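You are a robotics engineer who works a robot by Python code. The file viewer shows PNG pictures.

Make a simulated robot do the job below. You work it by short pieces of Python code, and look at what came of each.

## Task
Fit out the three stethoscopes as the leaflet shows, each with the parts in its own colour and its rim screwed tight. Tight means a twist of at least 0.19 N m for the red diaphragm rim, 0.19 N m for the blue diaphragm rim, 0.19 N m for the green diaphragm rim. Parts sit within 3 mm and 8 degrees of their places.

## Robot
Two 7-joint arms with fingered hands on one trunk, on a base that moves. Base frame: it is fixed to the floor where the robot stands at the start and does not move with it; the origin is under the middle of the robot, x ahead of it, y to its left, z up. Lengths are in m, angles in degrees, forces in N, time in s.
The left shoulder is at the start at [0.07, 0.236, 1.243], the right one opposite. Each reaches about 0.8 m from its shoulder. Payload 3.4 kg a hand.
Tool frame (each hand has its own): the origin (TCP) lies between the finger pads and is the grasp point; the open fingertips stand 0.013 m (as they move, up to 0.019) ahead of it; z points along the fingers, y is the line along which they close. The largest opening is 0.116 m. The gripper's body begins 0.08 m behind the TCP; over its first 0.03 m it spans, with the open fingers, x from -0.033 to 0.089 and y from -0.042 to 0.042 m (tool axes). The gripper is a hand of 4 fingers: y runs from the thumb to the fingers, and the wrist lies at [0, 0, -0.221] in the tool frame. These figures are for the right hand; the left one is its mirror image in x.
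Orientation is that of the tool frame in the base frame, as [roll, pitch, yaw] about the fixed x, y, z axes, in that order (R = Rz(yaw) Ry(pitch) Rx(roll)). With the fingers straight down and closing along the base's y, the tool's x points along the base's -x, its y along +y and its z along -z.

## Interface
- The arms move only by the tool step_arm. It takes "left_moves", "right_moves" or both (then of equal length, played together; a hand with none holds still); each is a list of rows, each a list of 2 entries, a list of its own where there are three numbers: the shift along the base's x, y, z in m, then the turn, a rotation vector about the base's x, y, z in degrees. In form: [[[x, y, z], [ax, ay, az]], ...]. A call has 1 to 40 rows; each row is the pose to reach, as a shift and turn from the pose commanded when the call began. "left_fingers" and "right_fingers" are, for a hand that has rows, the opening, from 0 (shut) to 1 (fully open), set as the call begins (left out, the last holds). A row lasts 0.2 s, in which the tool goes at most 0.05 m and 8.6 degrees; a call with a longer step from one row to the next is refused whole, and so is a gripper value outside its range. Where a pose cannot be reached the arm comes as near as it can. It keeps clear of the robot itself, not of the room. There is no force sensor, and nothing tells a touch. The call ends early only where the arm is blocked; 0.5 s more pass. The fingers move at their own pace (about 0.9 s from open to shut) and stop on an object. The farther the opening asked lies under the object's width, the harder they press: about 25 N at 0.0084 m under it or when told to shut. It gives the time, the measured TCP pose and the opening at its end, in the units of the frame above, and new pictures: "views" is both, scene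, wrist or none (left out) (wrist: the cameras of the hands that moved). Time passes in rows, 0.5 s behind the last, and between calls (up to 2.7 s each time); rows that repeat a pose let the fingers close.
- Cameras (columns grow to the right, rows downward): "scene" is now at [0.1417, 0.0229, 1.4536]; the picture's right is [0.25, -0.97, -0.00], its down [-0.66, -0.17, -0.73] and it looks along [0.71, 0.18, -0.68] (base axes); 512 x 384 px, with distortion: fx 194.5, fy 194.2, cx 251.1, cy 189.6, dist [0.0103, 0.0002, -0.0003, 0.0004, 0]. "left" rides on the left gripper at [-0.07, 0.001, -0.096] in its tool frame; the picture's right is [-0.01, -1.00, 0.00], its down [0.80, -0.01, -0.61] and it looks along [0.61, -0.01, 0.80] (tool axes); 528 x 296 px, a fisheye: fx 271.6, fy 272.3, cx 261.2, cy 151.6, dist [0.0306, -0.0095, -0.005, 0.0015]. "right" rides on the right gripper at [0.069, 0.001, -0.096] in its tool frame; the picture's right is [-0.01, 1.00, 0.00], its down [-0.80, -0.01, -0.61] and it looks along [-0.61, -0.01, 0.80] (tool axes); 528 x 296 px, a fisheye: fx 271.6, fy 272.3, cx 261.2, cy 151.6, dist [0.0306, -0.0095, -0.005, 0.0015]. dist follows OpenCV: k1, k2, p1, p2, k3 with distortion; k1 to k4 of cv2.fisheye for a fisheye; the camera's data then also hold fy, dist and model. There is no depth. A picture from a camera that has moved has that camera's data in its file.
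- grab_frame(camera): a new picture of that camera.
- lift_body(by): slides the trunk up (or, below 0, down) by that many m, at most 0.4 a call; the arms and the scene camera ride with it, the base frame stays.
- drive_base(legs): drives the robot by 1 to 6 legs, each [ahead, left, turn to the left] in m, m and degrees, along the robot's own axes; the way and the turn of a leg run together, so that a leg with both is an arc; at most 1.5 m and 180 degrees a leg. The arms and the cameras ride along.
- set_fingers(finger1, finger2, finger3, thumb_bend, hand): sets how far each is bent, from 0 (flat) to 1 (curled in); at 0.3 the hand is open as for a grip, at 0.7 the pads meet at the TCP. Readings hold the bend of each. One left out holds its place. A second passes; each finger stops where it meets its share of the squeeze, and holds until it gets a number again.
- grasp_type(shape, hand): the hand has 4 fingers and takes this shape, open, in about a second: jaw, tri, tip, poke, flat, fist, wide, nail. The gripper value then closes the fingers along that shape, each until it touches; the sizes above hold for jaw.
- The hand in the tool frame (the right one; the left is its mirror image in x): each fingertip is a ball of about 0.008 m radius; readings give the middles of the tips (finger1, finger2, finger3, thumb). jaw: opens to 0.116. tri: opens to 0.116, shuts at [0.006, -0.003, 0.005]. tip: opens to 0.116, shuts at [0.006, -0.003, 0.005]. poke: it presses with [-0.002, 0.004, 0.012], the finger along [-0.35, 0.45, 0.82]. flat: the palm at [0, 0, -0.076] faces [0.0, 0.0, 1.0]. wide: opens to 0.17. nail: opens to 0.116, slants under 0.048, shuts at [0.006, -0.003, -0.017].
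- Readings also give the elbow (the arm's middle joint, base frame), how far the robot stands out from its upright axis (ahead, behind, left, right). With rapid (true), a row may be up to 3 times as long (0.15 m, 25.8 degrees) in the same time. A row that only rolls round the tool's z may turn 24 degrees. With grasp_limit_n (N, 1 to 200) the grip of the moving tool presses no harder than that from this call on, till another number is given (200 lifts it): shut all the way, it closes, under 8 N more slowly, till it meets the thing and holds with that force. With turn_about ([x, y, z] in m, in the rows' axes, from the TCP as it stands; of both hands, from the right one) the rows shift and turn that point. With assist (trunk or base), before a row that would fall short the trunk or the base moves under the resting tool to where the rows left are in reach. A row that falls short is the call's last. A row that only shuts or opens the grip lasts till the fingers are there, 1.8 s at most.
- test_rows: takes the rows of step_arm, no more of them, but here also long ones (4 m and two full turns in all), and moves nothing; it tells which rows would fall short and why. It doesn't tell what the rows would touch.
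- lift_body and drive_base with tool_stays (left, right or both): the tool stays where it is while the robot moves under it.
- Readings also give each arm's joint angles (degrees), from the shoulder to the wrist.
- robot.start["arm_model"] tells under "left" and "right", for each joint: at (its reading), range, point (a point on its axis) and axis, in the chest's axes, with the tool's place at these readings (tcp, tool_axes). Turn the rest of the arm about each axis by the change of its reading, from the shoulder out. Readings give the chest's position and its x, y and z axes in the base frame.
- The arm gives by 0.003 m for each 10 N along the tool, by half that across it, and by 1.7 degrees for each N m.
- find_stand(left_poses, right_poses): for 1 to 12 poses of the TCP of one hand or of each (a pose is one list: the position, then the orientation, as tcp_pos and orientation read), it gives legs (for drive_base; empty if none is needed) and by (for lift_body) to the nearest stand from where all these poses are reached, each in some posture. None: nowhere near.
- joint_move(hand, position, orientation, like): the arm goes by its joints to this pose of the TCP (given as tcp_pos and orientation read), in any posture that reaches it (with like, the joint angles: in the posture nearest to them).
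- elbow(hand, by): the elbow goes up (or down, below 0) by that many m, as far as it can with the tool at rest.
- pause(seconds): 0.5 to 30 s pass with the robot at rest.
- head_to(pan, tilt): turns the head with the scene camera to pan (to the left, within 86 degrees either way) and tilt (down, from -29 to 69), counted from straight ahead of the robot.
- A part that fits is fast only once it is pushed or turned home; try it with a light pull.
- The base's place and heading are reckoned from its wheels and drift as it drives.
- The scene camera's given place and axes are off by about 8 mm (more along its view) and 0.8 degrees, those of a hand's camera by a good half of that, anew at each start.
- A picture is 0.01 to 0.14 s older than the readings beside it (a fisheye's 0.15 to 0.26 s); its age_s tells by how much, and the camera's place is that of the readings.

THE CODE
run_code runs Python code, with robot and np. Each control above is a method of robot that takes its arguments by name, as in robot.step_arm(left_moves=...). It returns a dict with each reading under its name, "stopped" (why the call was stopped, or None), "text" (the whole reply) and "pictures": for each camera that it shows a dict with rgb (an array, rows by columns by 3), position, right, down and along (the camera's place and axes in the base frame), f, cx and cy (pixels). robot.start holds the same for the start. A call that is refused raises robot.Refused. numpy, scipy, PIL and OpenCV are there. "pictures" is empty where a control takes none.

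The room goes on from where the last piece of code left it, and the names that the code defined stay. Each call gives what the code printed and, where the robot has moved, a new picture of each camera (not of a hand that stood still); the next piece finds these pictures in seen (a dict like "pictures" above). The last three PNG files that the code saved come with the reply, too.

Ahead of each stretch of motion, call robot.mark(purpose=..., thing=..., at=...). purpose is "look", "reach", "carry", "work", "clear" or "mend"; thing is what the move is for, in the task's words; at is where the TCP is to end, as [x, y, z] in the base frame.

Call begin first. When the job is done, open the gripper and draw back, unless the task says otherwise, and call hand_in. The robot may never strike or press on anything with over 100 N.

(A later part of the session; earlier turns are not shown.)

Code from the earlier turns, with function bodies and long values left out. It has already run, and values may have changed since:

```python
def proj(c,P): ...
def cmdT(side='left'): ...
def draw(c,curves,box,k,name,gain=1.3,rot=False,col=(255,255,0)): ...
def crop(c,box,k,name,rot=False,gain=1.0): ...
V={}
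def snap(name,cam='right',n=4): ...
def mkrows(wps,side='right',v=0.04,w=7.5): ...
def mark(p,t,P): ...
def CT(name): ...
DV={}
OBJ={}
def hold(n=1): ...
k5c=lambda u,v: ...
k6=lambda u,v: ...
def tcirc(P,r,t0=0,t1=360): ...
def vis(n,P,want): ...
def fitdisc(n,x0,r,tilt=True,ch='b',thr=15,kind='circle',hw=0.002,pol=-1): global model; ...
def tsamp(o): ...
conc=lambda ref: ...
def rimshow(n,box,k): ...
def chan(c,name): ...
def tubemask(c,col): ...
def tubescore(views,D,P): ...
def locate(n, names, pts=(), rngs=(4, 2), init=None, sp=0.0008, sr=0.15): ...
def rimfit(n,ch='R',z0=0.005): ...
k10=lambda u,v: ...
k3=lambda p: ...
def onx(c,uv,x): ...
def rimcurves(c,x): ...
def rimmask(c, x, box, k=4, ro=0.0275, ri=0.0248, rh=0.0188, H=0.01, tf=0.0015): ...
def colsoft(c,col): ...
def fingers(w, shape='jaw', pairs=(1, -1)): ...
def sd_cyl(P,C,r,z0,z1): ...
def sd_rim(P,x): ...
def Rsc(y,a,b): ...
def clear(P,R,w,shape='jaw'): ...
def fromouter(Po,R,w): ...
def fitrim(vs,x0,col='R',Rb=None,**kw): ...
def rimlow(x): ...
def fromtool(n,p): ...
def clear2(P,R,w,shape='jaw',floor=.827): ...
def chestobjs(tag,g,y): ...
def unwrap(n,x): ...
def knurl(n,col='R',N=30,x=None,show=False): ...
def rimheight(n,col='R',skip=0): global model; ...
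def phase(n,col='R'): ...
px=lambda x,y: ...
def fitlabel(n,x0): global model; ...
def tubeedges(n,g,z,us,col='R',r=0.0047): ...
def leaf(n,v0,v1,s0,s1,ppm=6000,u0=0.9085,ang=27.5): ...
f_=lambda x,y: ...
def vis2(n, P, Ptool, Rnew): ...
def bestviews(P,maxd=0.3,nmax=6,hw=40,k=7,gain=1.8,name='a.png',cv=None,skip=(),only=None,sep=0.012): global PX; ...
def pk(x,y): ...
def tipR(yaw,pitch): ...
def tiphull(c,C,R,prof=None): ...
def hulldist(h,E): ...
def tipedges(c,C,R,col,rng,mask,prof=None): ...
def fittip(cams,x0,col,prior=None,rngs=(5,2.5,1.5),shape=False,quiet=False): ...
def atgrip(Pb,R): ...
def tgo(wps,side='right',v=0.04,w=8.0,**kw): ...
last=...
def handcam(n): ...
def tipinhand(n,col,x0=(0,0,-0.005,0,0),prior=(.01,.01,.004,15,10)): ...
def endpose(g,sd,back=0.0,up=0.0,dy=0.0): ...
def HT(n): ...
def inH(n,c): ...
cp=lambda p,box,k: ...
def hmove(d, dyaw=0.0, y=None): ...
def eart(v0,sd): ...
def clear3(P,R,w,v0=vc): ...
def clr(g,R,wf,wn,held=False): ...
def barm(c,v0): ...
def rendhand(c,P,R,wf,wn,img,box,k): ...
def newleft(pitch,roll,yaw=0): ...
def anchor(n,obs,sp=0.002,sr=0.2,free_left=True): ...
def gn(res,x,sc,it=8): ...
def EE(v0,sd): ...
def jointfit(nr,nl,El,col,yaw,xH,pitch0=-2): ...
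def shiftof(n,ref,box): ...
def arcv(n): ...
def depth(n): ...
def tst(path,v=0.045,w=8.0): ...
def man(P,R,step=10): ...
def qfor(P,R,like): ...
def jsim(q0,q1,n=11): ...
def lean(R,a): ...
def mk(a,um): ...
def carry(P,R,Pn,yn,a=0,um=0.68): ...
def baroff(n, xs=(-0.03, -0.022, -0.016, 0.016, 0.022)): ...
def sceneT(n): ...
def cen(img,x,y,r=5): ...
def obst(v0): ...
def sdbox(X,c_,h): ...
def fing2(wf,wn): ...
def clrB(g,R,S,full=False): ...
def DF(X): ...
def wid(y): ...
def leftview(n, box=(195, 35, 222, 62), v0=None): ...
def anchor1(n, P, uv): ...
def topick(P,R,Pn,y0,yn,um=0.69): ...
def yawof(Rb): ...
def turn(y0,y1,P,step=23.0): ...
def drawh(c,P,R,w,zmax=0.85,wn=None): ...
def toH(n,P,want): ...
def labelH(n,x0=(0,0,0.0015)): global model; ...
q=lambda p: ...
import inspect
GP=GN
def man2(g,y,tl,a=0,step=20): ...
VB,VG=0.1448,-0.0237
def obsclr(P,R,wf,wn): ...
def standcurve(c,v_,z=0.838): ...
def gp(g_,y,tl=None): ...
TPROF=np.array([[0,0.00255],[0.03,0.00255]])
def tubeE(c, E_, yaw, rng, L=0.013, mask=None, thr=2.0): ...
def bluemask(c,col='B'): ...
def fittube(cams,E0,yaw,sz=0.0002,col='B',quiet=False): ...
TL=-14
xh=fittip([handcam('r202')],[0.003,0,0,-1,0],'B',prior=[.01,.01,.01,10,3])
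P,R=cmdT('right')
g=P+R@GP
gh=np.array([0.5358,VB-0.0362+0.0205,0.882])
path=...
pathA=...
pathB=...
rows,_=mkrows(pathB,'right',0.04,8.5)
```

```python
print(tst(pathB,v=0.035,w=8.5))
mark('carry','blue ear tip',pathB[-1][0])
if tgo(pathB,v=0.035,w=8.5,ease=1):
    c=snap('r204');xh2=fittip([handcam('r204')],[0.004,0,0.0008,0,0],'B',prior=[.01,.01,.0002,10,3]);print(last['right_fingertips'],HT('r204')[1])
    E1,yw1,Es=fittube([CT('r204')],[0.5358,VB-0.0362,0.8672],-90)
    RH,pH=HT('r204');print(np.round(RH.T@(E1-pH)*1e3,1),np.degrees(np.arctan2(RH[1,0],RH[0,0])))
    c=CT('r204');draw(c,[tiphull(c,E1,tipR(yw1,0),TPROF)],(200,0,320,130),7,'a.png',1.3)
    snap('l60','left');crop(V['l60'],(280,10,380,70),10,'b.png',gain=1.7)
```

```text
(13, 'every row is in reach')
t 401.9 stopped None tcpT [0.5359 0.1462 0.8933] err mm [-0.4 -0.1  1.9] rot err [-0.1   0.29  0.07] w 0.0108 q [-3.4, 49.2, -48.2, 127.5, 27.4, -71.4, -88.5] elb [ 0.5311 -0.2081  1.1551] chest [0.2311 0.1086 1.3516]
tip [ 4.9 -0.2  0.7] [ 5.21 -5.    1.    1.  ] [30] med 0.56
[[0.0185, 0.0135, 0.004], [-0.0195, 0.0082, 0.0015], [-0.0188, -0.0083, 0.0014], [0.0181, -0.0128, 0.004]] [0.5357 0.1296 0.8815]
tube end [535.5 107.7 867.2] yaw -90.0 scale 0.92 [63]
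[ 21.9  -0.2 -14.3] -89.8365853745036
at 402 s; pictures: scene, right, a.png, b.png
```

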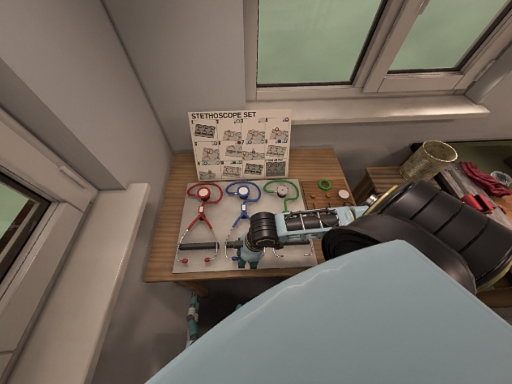

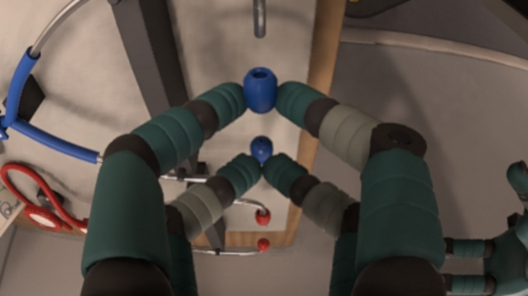

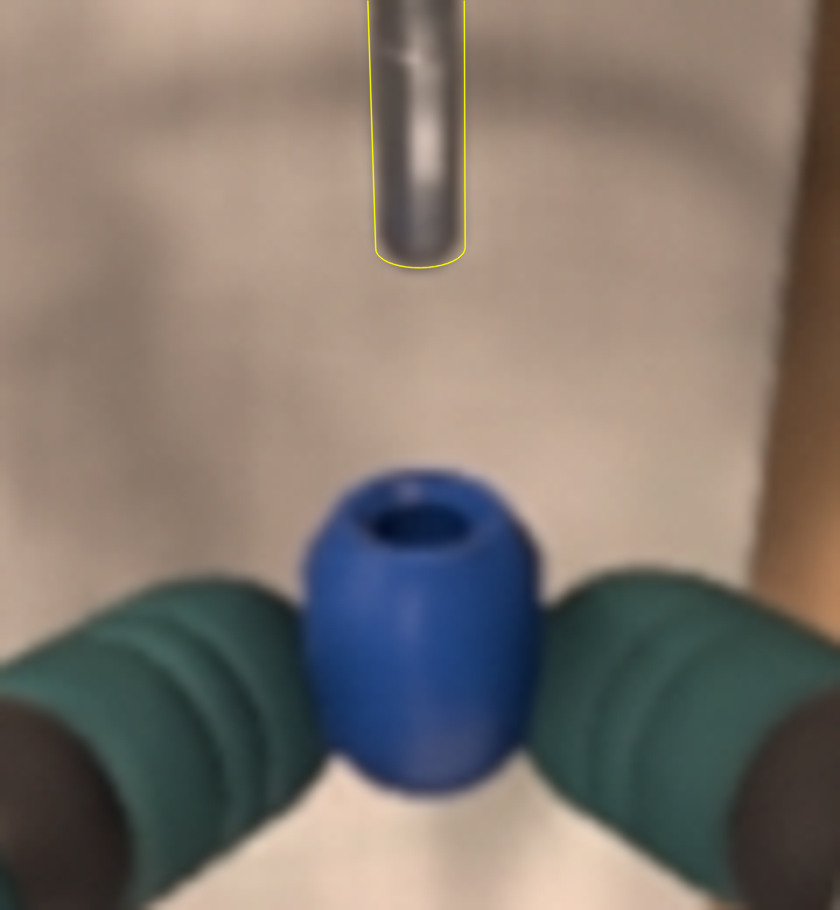

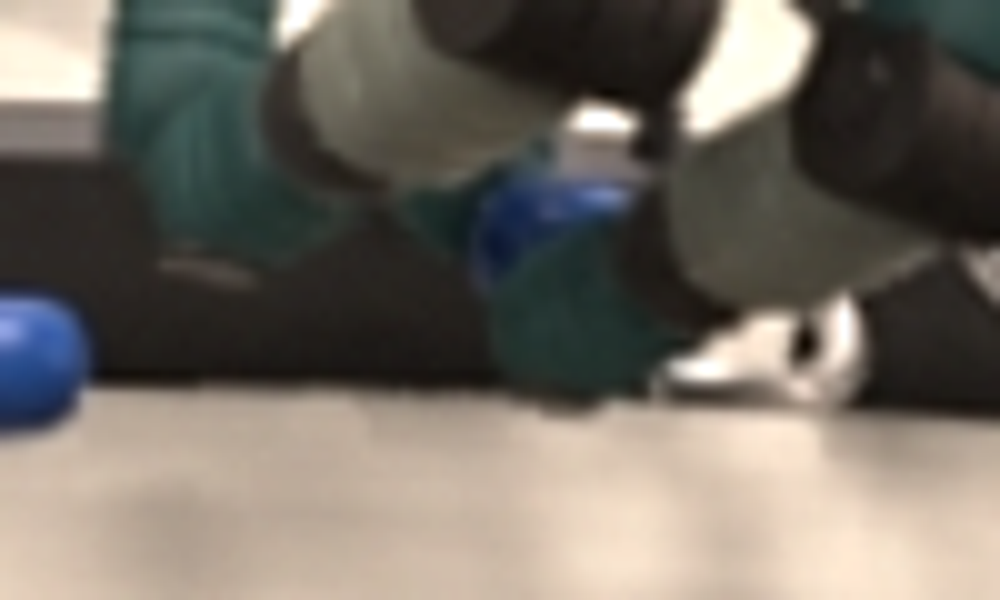

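```python
Pd,Rd=toH('r204',E1,[0.0169,0,0.0002]);P,_=cmdT('right')
mark('carry','blue ear tip',Pd)
tgo([(P+(Pd-P)*[1,0.8,0.5],Rd),(Pd,Rd)],v=0.009,ease=1)
c=snap('r205');xh=fittip([handcam('r205')],[0.0037,0,0.0002,0,0],'B',prior=[.01,.01,.0002,10,3]);print(last['right_fingertips'],HT('r205')[1])
E2,yw2,Es=fittube([CT('r205')],E1,-90)
RH,pH=HT('r205');print('end in H',np.round(RH.T@(E2-pH)*1e3,1))
snap('l61','left',n=8)
c=CT('r205');draw(c,[tiphull(c,E2,tipR(yw2,0),TPROF)],(205,20,315,130),8,'a.png',1.4)
crop(V['l61'],(310,25,380,65),15,'b.png',gain=1.7)
crop(V['l52'],(310,25,380,65),15,'c.png',gain=1.7)
print(shiftof('l61','l52',(228,10,262,55)))
```

```text
t 402.9 stopped None tcpT [0.5357 0.141  0.8761] err mm [-0.4 -0.4 -0.9] rot err [-0.1   0.29  0.07] w 0.0108 q [-4.3, 49.5, -48.7, 125.2, 26.6, -68.3, -89.1] elb [ 0.5272 -0.2106  1.16  ] chest [0.231  0.1087 1.3516]
tip [4.4 0.1 0.1] [ 1.04 -5.37  1.    1.  ] [31] med 0.63
[[0.0185, 0.0135, 0.004], [-0.0195, 0.0082, 0.0015], [-0.0188, -0.0083, 0.0014], [0.0181, -0.0128, 0.004]] [0.5353 0.1249 0.8678]
tube end [535.4 107.9 867.2] yaw -90.0 scale 0.93 [56]
end in H [17.   0.1 -0.6]
[-0.5592 -0.1309]
at 403 s; pictures: scene, right, a.png, b.png, c.png
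```

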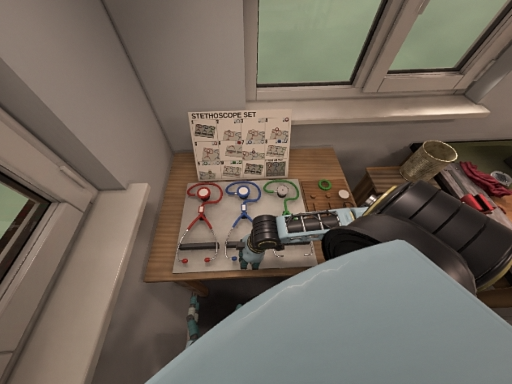

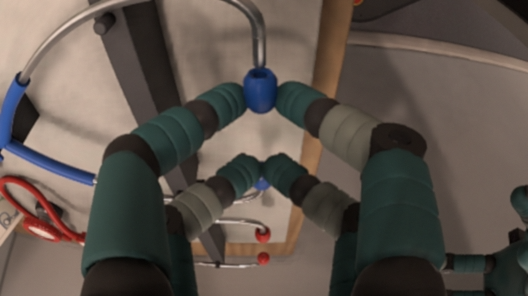

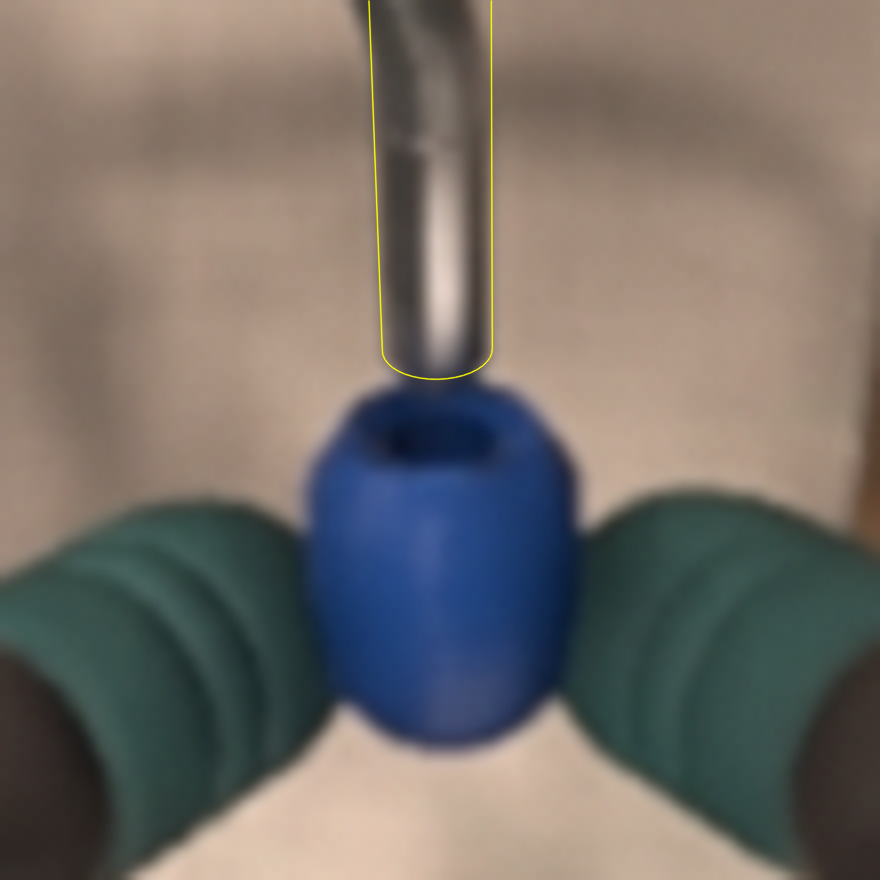

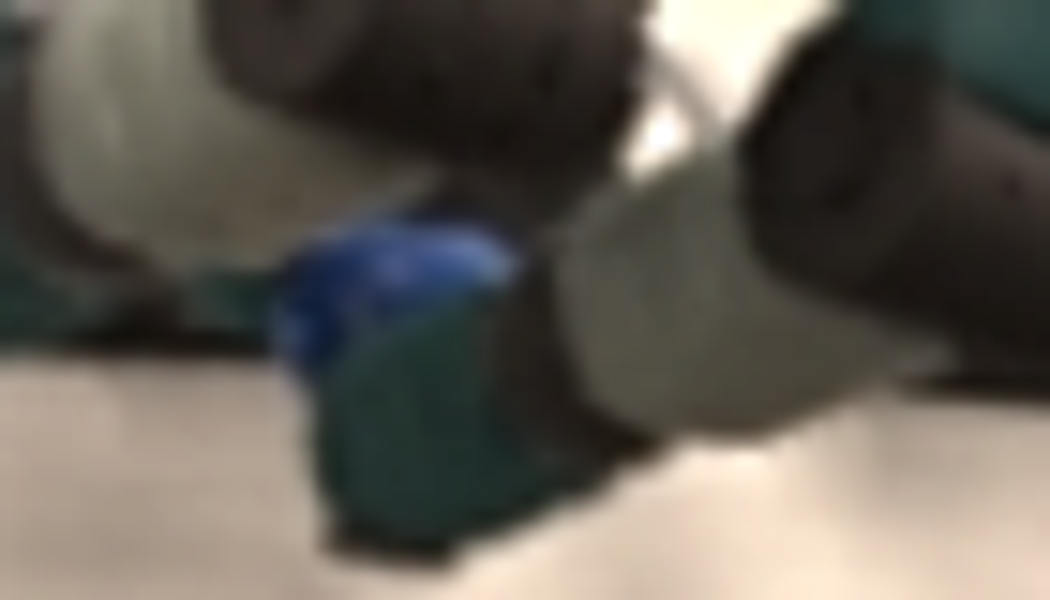

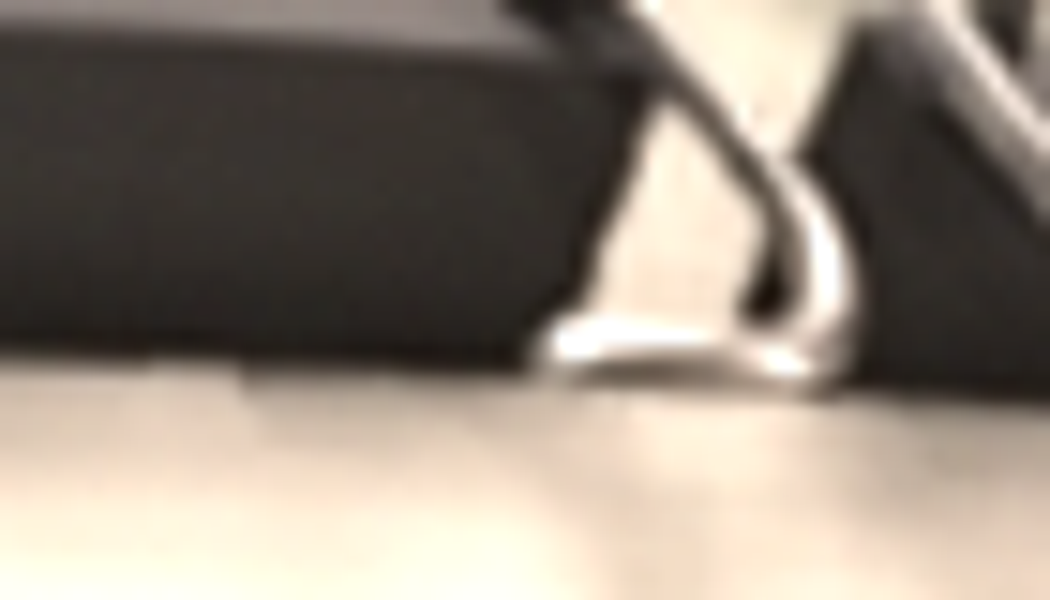

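```python
def leftrel(n,ref,P,uv,box):
    # left view n with l33's pose, shifted so that P falls where it was seen (uv) in ref
    sh=shiftof(n,ref,box) if n!=ref else np.zeros(2)
    for k in ('position','right','down','along','cx','cy'): V[n][k]=V['l33'][k]
    DV[n]=DV['l33'].copy();d=np.array(uv)+sh-proj(CT(n),np.array(P))[0];V[n]['cx']+=d[0];V[n]['cy']+=d[1];return d
EB_R=np.array([0.5354,0.1079,0.8672]);uvR=(310+553/15-.5,25+351/15-.5)
print(leftrel('l52','l52',EB_R,uvR,None),leftrel('l61','l52',EB_R,uvR,(228,10,262,55)))
c=CT('l52');draw(c,[tiphull(c,EB_R,tipR(-90,0),np.array([[0,.00255],[.016,.00255]]))],(310,25,380,65),15,'a.png',1.2)
c=CT('l61');draw(c,[tiphull(c,np.array([0.5352,0.1209,0.8672]),tipR(-90,0))],(310,25,380,65),15,'b.png',1.7)
```

```text
[-1.5202 -1.9504] [-2.0794 -2.0813]
at 403 s; pictures: a.png, b.png
```

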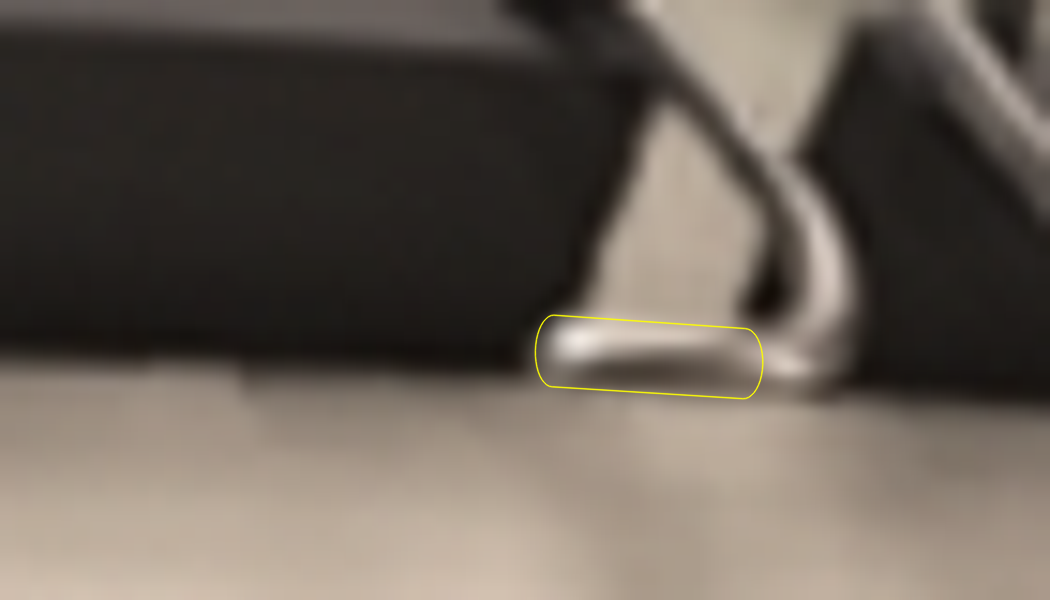

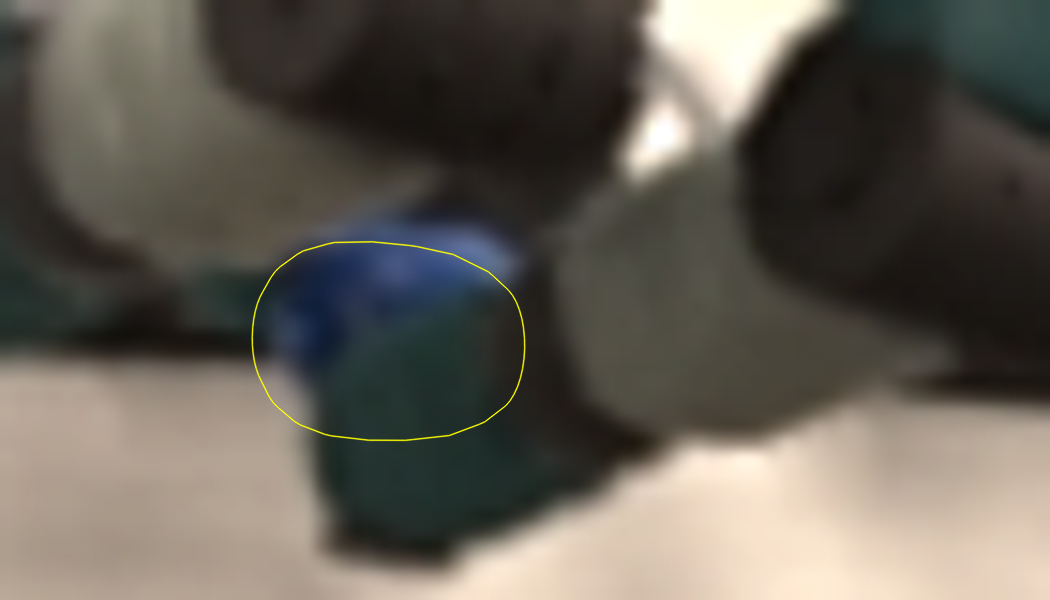

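```python
Pd,Rd=hmove([0.0060,0.0002,-0.0013]);P,_=cmdT('right')
mark('work','blue ear tip',Pd)
tgo([(P+(Pd-P)*[1,0.3,1],Rd),(Pd,Rd)],v=0.003)
c=snap('r206');print(last['right_fingertips'],HT('r206')[1])
snap('l62','left',n=8);print(leftrel('l62','l52',EB_R,uvR,(228,10,262,55)))
crop(V['r206'],(205,20,315,130),8,'a.png',gain=1.4)
c=CT('l62');draw(c,[tiphull(c,np.array([0.5354,0.1079+0.0087-0.002,0.8672]),tipR(-90,0))],(310,25,380,65),15,'b.png',1.7)
```

```text
t 403.8 stopped None tcpT [0.5343 0.137  0.8761] err mm [-2.   1.6  0.4] rot err [-0.1   0.19  0.05] w 0.0107 q [-5.0, 50.6, -48.6, 125.4, 26.6, -67.3, -89.0] elb [ 0.5263 -0.2133  1.1638] chest [0.2301 0.1099 1.3527]
[[0.0185, 0.0135, 0.004], [-0.0195, 0.0082, 0.0015], [-0.0188, -0.0083, 0.0014], [0.0181, -0.0128, 0.004]] [0.535  0.1189 0.8661]
[-1.6054 -2.2222]
at 404 s; pictures: scene, right, a.png, b.png
```

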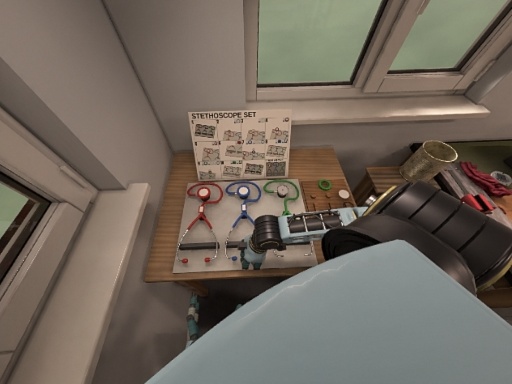

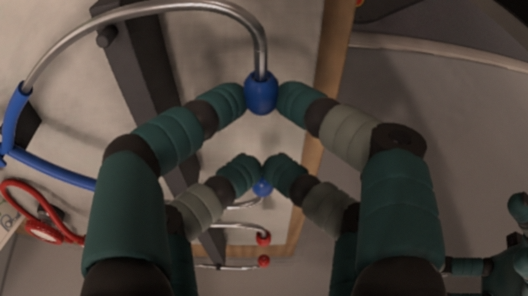

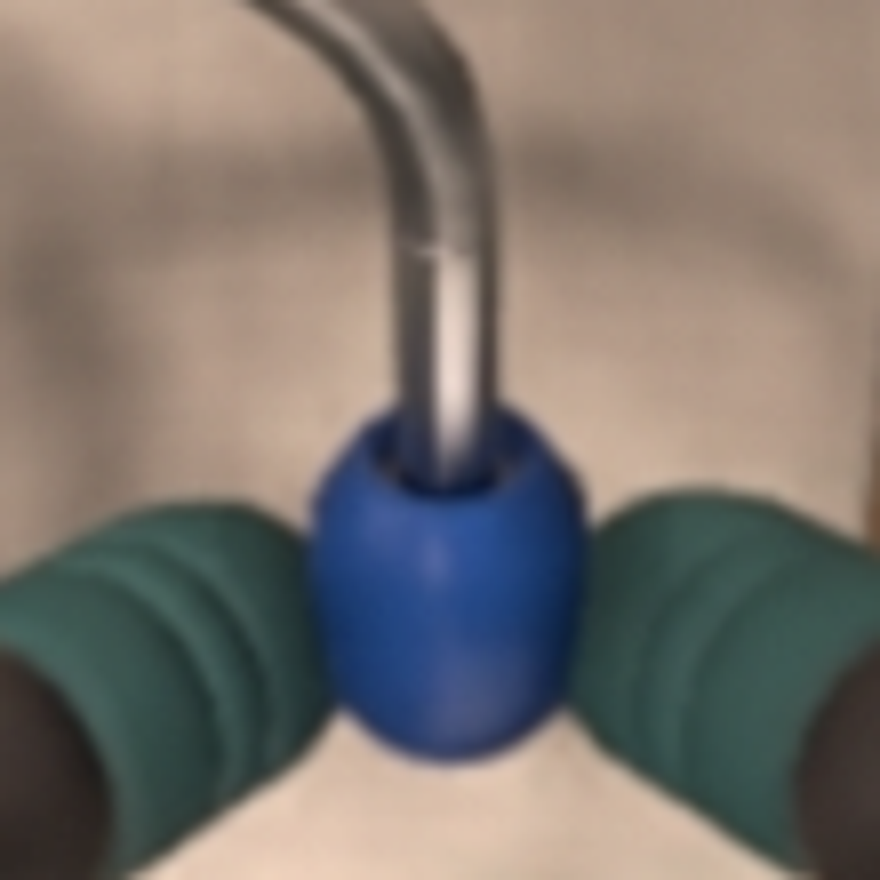

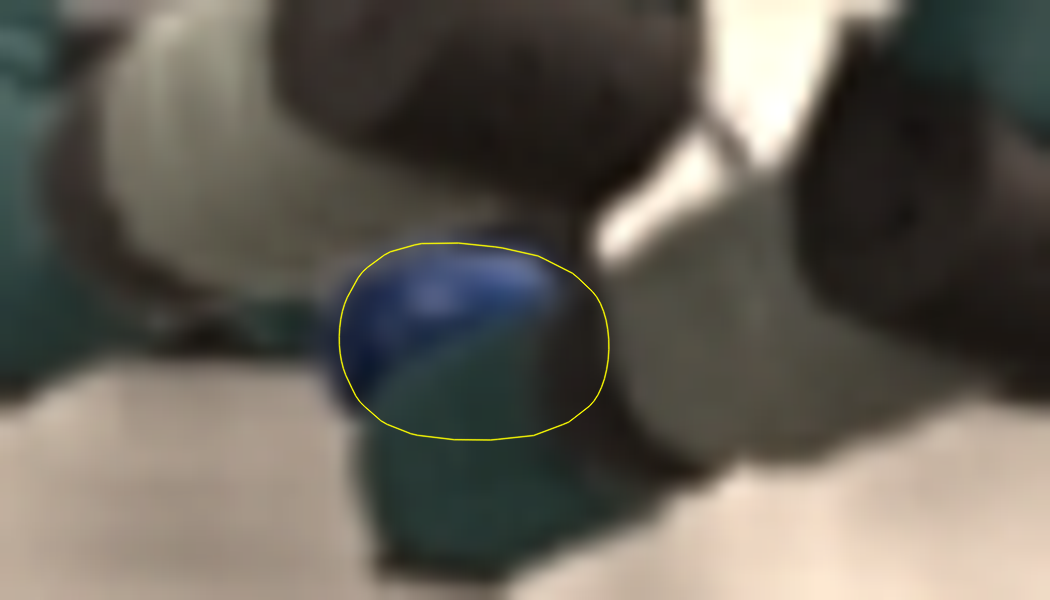

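```python
Pd,Rd=hmove([0.0020,0.0,0.0005])
tgo([(Pd,Rd)],v=0.005)
c=snap('r207');print(last['right_fingertips'],HT('r207')[1])
snap('l63','left',n=8);print(leftrel('l63','l52',EB_R,uvR,(228,10,262,55)))
crop(V['r207'],(205,20,315,130),8,'a.png',gain=1.4)
c=CT('l63');draw(c,[tiphull(c,np.array([0.5354,0.1079+0.0087-0.002,0.8672]),tipR(-90,0))],(310,25,380,65),15,'b.png',1.7)
```

```text
t 404.5 stopped None tcpT [0.5357 0.1349 0.8771] err mm [-0.6  1.5  0.9] rot err [-0.    0.19  0.05] w 0.0106 q [-5.3, 51.1, -48.4, 125.7, 26.7, -67.0, -88.9] elb [ 0.5281 -0.2151  1.1617] chest [0.2301 0.1101 1.3527]
[[0.0185, 0.0135, 0.004], [-0.0195, 0.0082, 0.0015], [-0.0188, -0.0083, 0.0014], [0.0181, -0.0128, 0.004]] [0.5362 0.1177 0.8672]
[-1.3506 -2.2686]
at 405 s; pictures: scene, a.png, b.png
```

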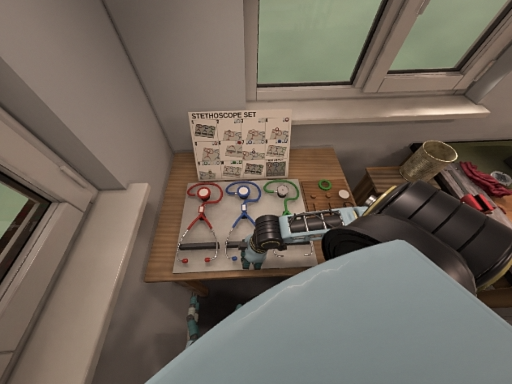

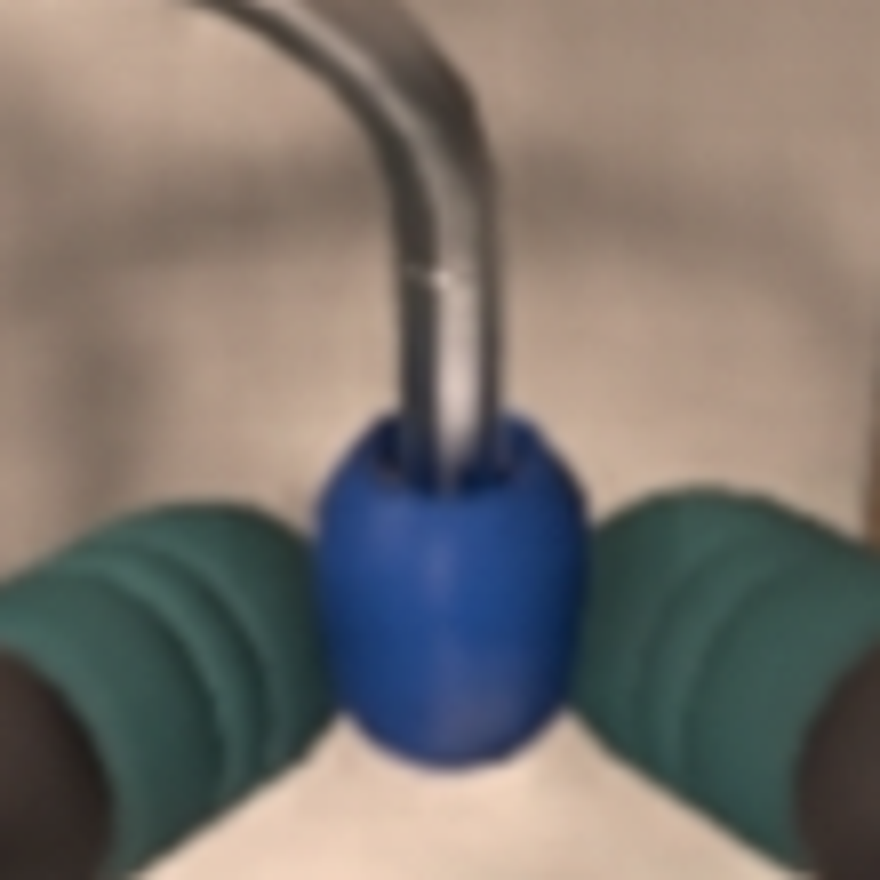

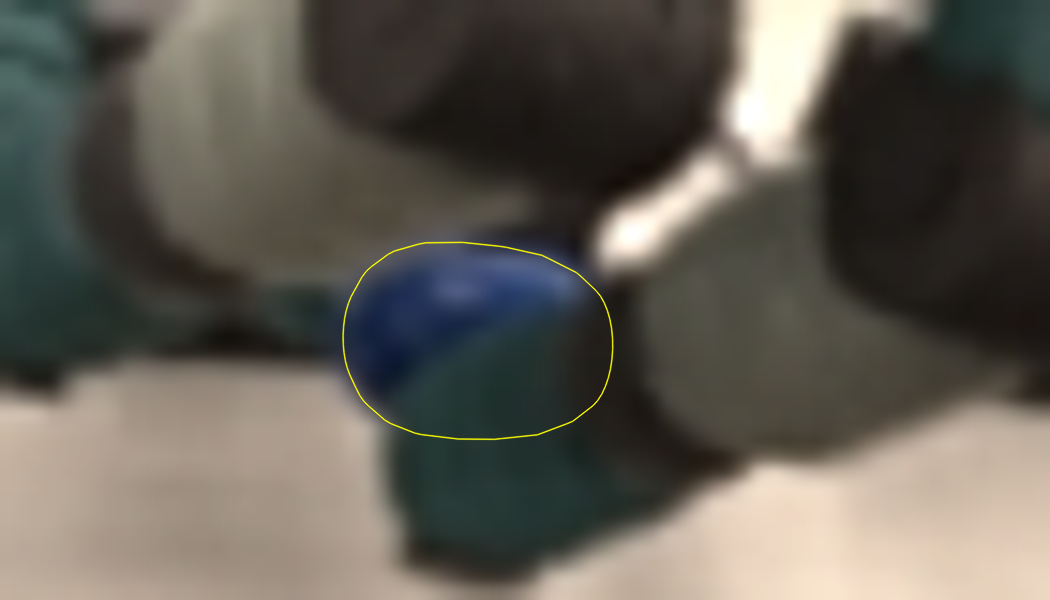

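```python
Pd,Rd=hmove([0.0135,-0.0002,0.0]);P,R=cmdT('right')
mark('work','blue ear tip',Pd)
tgo([(P,R),(P,R),(Pd,Rd)],v=0.003,f=0.003/0.116,grasp_limit_n=20)
c=snap('r208');print(last['right_fingertips'],HT('r208')[1])
snap('l64','left',n=8);print(leftrel('l64','l52',EB_R,uvR,(228,10,262,55)))
crop(V['r208'],(205,20,315,140),8,'a.png',gain=1.4)
c=CT('l64');draw(c,[tiphull(c,np.array([0.5354,0.1079+0.0087-0.0103,0.8672]),tipR(-90,0))],(310,25,380,65),15,'b.png',1.7)
```

```text
t 406.5 stopped None tcpT [0.5363 0.1261 0.8772] err mm [0.2 6.3 1. ] rot err [0.3  0.29 0.07] w 0.0098 q [-6.9, 53.6, -47.9, 126.7, 26.9, -64.7, -88.5] elb [ 0.5323 -0.2225  1.1721] chest [0.23   0.113  1.3526]
[[0.0198, 0.0125, 0.0042], [-0.0194, 0.0053, 0.0019], [-0.0193, -0.0053, 0.0017], [0.0181, -0.0123, 0.0041]] [0.5359 0.108  0.8656]
[-0.6499 -2.3405]
at 407 s; pictures: scene, right, a.png, b.png
```

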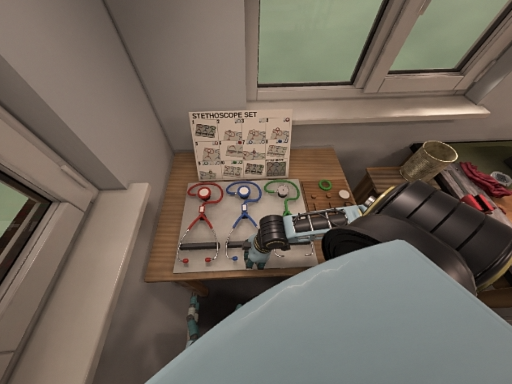

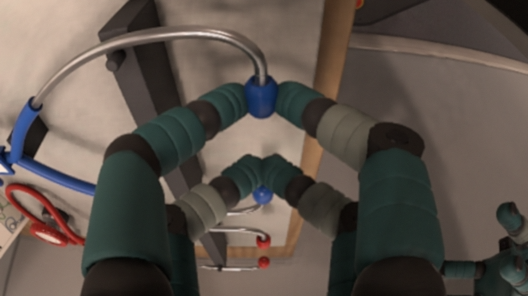

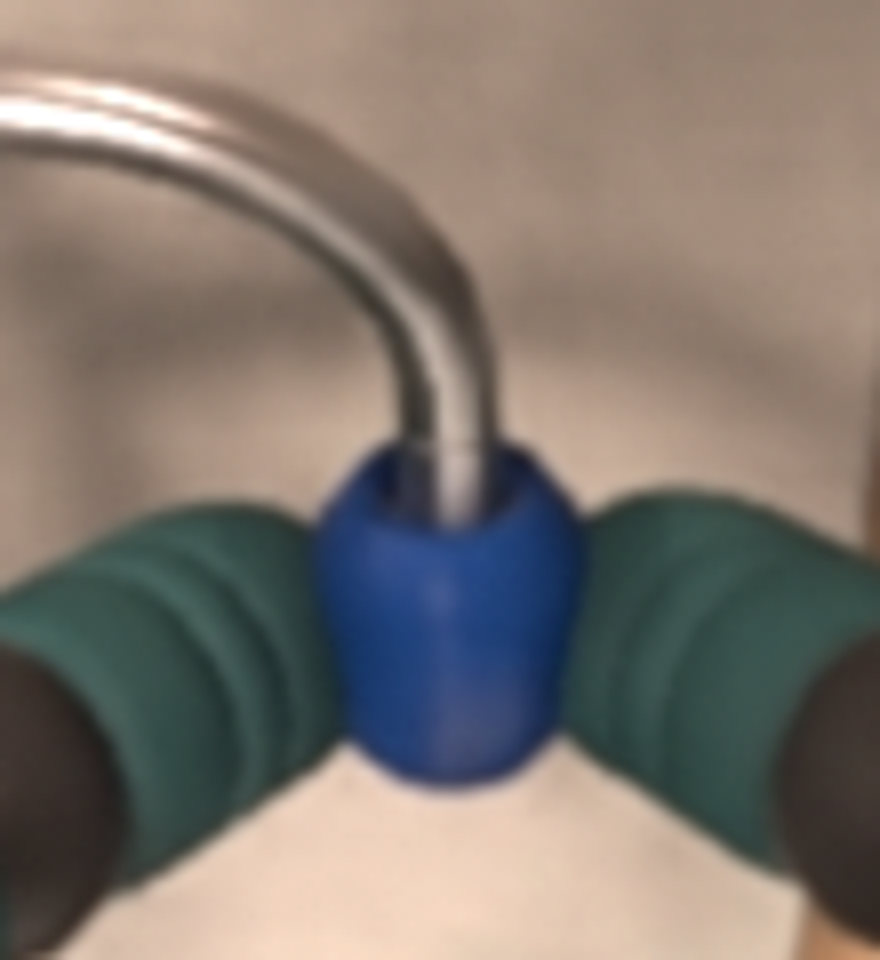

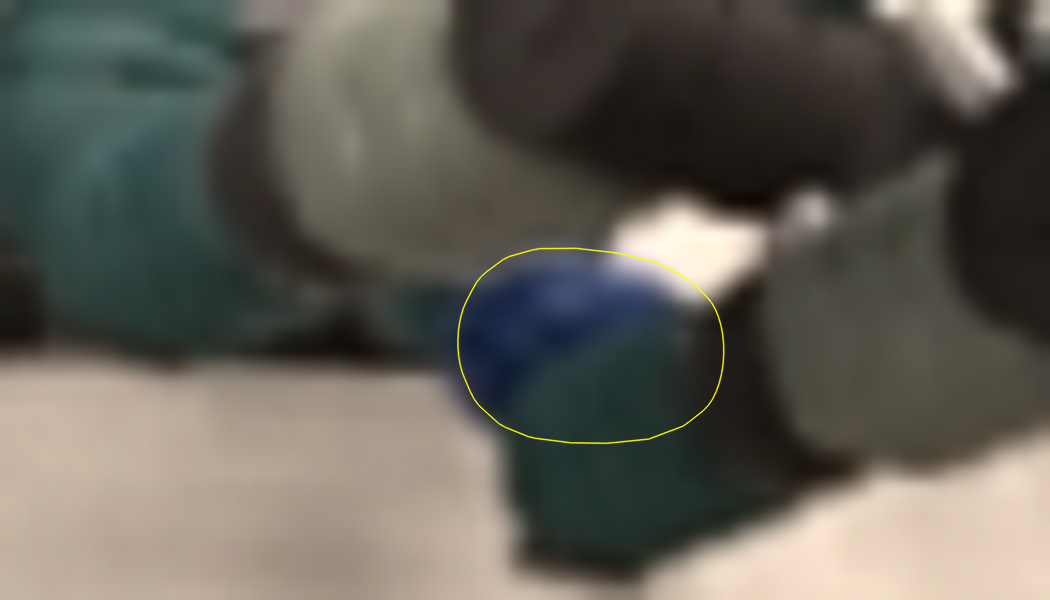

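```python
Pd,Rd=hmove([0.0028,0.0,0.0008])
mark('work','blue ear tip',Pd)
tgo([(Pd,Rd)],v=0.002)
c=snap('r209');print(last['right_fingertips'],HT('r209')[1])
crop(V['r209'],(205,20,315,140),8,'a.png',gain=1.4)
```

```text
t 407.5 stopped None tcpT [0.5356 0.122  0.8759] err mm [-0.5  4.9 -1.1] rot err [0.4  0.29 0.07] w 0.0095 q [-7.4, 54.5, -47.7, 127.2, 27.1, -64.2, -88.3] elb [ 0.5324 -0.2269  1.1774] chest [0.2317 0.1113 1.3538]
[[0.0198, 0.0125, 0.0042], [-0.0194, 0.0053, 0.0019], [-0.0193, -0.0053, 0.0017], [0.0181, -0.0123, 0.0041]] [0.5352 0.104  0.8666]
at 407 s; pictures: scene, right, a.png
```

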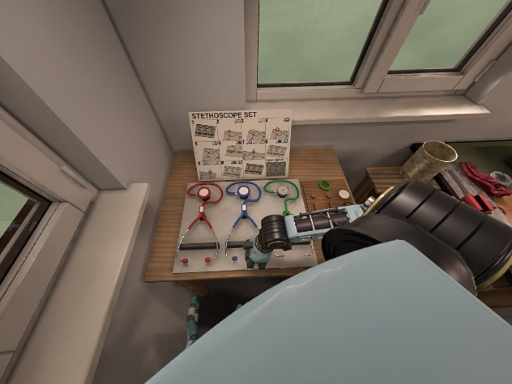

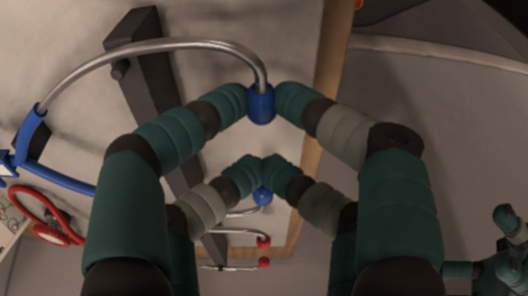

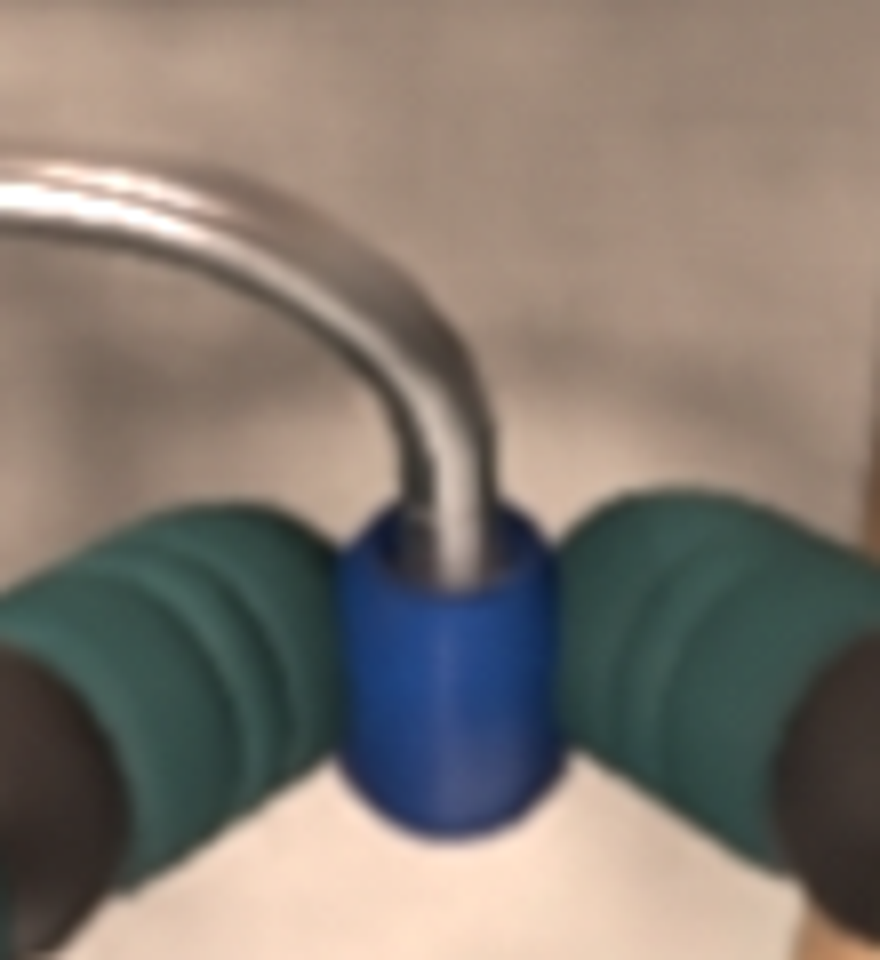

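```python
Pd,Rd=hmove([-0.0080,0.0,0.0]);P,R=cmdT('right')
mark('work','blue ear tip',Pd)
tgo([(Pd,Rd)],v=0.0035,f=0.008/0.116,grasp_limit_n=5)
c=snap('r210');print(last['right_fingertips'],HT('r210')[1])
crop(V['r210'],(205,20,315,140),8,'a.png',gain=1.4)
print({k:(o['kind'],np.round(o['x'],4)) for k,o in OBJ.items()})
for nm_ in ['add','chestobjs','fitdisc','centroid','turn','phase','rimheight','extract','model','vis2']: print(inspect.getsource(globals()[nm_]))
```

```text
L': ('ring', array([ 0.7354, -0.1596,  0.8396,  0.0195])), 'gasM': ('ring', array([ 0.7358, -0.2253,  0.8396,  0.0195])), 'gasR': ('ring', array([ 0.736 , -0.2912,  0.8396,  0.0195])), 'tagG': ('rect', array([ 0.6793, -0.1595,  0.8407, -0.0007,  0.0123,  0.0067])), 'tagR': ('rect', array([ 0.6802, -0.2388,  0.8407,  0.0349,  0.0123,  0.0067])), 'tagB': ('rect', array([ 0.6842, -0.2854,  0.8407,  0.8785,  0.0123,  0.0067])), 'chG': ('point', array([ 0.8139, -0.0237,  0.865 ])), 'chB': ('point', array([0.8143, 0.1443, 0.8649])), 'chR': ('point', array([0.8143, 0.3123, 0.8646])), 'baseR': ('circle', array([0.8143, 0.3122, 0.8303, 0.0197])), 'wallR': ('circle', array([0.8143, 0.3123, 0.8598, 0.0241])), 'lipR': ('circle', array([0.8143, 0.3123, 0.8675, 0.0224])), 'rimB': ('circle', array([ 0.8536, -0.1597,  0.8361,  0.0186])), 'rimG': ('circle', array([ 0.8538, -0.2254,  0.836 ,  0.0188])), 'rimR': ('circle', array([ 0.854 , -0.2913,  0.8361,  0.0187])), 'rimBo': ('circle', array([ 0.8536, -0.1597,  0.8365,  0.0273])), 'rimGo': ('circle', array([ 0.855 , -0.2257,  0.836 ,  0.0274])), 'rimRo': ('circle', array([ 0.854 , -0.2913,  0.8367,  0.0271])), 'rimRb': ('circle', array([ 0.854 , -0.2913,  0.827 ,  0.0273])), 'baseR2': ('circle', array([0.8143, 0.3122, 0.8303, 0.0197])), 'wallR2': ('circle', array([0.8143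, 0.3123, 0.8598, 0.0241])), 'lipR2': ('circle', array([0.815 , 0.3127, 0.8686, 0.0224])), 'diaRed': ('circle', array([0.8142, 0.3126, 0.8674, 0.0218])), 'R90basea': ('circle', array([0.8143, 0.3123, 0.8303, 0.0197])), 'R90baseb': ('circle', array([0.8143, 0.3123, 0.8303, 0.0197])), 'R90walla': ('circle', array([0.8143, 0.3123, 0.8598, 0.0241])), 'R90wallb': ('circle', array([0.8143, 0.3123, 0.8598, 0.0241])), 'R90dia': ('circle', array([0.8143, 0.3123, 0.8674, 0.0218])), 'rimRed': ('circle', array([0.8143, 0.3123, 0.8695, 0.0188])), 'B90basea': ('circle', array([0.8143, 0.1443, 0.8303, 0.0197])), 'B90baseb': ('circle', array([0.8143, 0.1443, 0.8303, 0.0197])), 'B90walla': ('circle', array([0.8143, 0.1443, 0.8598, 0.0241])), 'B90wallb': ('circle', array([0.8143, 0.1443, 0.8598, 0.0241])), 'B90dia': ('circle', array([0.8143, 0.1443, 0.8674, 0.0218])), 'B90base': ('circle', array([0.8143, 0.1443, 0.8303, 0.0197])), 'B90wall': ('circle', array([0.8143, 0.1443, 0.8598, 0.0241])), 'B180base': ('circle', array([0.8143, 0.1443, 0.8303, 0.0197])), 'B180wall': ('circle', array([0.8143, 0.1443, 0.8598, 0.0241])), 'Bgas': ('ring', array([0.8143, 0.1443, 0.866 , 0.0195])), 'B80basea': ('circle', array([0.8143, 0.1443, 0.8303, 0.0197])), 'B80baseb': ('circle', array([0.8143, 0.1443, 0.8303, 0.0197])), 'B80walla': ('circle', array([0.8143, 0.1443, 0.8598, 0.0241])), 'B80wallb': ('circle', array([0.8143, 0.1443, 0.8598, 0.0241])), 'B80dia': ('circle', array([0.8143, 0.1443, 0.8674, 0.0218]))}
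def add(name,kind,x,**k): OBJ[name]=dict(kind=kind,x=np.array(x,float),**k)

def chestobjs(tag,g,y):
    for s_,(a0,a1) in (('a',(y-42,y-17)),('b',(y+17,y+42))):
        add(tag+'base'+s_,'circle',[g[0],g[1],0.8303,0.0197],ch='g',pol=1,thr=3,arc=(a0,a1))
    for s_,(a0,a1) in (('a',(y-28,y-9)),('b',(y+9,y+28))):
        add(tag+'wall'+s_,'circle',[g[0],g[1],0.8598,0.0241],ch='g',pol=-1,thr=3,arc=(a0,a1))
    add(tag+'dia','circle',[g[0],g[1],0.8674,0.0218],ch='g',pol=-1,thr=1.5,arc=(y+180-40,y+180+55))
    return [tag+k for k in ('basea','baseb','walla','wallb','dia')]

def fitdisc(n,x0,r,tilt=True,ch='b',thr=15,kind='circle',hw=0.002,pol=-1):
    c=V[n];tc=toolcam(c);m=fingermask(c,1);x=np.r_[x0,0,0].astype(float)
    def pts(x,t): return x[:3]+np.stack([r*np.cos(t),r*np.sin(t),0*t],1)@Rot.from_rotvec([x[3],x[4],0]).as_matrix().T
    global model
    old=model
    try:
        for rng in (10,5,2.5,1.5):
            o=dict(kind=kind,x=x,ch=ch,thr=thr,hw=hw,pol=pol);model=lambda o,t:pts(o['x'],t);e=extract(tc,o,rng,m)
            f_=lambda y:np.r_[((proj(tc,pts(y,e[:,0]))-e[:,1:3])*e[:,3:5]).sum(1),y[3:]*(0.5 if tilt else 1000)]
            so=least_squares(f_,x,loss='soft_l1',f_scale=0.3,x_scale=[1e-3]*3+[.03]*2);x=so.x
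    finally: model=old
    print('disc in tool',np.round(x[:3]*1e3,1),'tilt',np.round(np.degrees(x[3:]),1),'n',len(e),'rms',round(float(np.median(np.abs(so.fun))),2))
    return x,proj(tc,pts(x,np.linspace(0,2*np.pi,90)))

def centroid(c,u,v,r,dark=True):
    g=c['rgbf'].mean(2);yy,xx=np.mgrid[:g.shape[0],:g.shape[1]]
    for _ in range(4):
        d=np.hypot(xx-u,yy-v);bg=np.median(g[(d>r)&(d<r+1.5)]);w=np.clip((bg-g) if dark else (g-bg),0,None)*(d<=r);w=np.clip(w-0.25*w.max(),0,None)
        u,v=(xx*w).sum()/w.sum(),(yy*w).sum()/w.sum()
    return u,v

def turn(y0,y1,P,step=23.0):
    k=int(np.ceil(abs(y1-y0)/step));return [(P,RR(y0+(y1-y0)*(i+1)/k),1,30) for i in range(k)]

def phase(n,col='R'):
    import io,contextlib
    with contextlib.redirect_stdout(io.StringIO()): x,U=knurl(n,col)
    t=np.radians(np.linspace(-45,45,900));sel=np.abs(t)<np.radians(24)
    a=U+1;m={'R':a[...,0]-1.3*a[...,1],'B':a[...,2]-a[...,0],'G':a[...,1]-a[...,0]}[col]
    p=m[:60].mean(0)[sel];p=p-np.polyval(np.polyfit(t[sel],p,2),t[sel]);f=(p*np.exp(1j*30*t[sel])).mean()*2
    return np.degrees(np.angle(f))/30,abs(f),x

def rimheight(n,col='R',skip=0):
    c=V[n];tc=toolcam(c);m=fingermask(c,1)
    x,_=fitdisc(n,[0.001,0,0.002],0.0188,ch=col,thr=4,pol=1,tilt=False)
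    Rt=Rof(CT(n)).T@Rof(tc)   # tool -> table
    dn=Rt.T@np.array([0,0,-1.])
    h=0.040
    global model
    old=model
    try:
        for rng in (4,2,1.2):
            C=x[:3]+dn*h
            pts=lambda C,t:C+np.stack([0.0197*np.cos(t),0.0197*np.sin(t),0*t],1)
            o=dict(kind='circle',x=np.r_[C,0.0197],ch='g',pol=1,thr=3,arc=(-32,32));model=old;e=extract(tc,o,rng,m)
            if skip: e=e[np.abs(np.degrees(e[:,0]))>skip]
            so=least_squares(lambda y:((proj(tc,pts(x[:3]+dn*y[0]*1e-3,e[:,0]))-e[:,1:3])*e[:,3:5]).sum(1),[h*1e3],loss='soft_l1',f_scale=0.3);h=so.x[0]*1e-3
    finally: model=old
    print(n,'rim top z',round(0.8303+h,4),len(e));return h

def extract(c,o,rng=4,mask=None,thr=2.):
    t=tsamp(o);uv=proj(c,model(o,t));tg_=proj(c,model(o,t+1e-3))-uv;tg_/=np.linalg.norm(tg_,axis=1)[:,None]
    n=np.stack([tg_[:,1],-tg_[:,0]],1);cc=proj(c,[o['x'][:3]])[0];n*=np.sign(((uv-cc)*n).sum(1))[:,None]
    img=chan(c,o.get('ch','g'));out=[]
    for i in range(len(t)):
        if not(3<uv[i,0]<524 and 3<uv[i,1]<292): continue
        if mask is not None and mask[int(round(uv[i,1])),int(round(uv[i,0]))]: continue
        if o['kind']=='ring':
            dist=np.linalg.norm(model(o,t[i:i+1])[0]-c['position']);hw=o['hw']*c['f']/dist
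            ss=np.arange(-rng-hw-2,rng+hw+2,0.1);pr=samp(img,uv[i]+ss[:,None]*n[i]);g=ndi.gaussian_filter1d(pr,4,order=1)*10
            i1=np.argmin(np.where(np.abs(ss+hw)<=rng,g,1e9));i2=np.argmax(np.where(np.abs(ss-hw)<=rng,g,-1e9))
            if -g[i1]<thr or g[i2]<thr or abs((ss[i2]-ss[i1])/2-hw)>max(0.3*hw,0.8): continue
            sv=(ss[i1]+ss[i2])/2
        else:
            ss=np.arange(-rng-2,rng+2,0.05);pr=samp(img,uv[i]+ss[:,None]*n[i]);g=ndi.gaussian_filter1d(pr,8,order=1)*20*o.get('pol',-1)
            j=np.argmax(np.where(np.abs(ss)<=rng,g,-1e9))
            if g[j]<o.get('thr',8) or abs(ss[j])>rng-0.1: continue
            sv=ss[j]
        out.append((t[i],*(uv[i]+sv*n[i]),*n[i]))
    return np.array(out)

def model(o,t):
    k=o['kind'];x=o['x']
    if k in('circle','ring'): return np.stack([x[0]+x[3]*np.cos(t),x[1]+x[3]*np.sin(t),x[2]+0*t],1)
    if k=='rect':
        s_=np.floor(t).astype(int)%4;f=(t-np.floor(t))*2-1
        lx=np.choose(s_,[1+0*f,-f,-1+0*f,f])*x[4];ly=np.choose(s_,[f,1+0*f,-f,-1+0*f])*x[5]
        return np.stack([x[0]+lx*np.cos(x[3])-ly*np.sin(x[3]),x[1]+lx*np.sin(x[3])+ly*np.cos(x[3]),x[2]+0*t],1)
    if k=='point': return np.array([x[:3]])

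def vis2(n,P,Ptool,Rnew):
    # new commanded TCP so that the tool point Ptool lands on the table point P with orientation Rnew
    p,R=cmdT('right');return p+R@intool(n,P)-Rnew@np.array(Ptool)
at 409 s; pictures: scene, a.png
```

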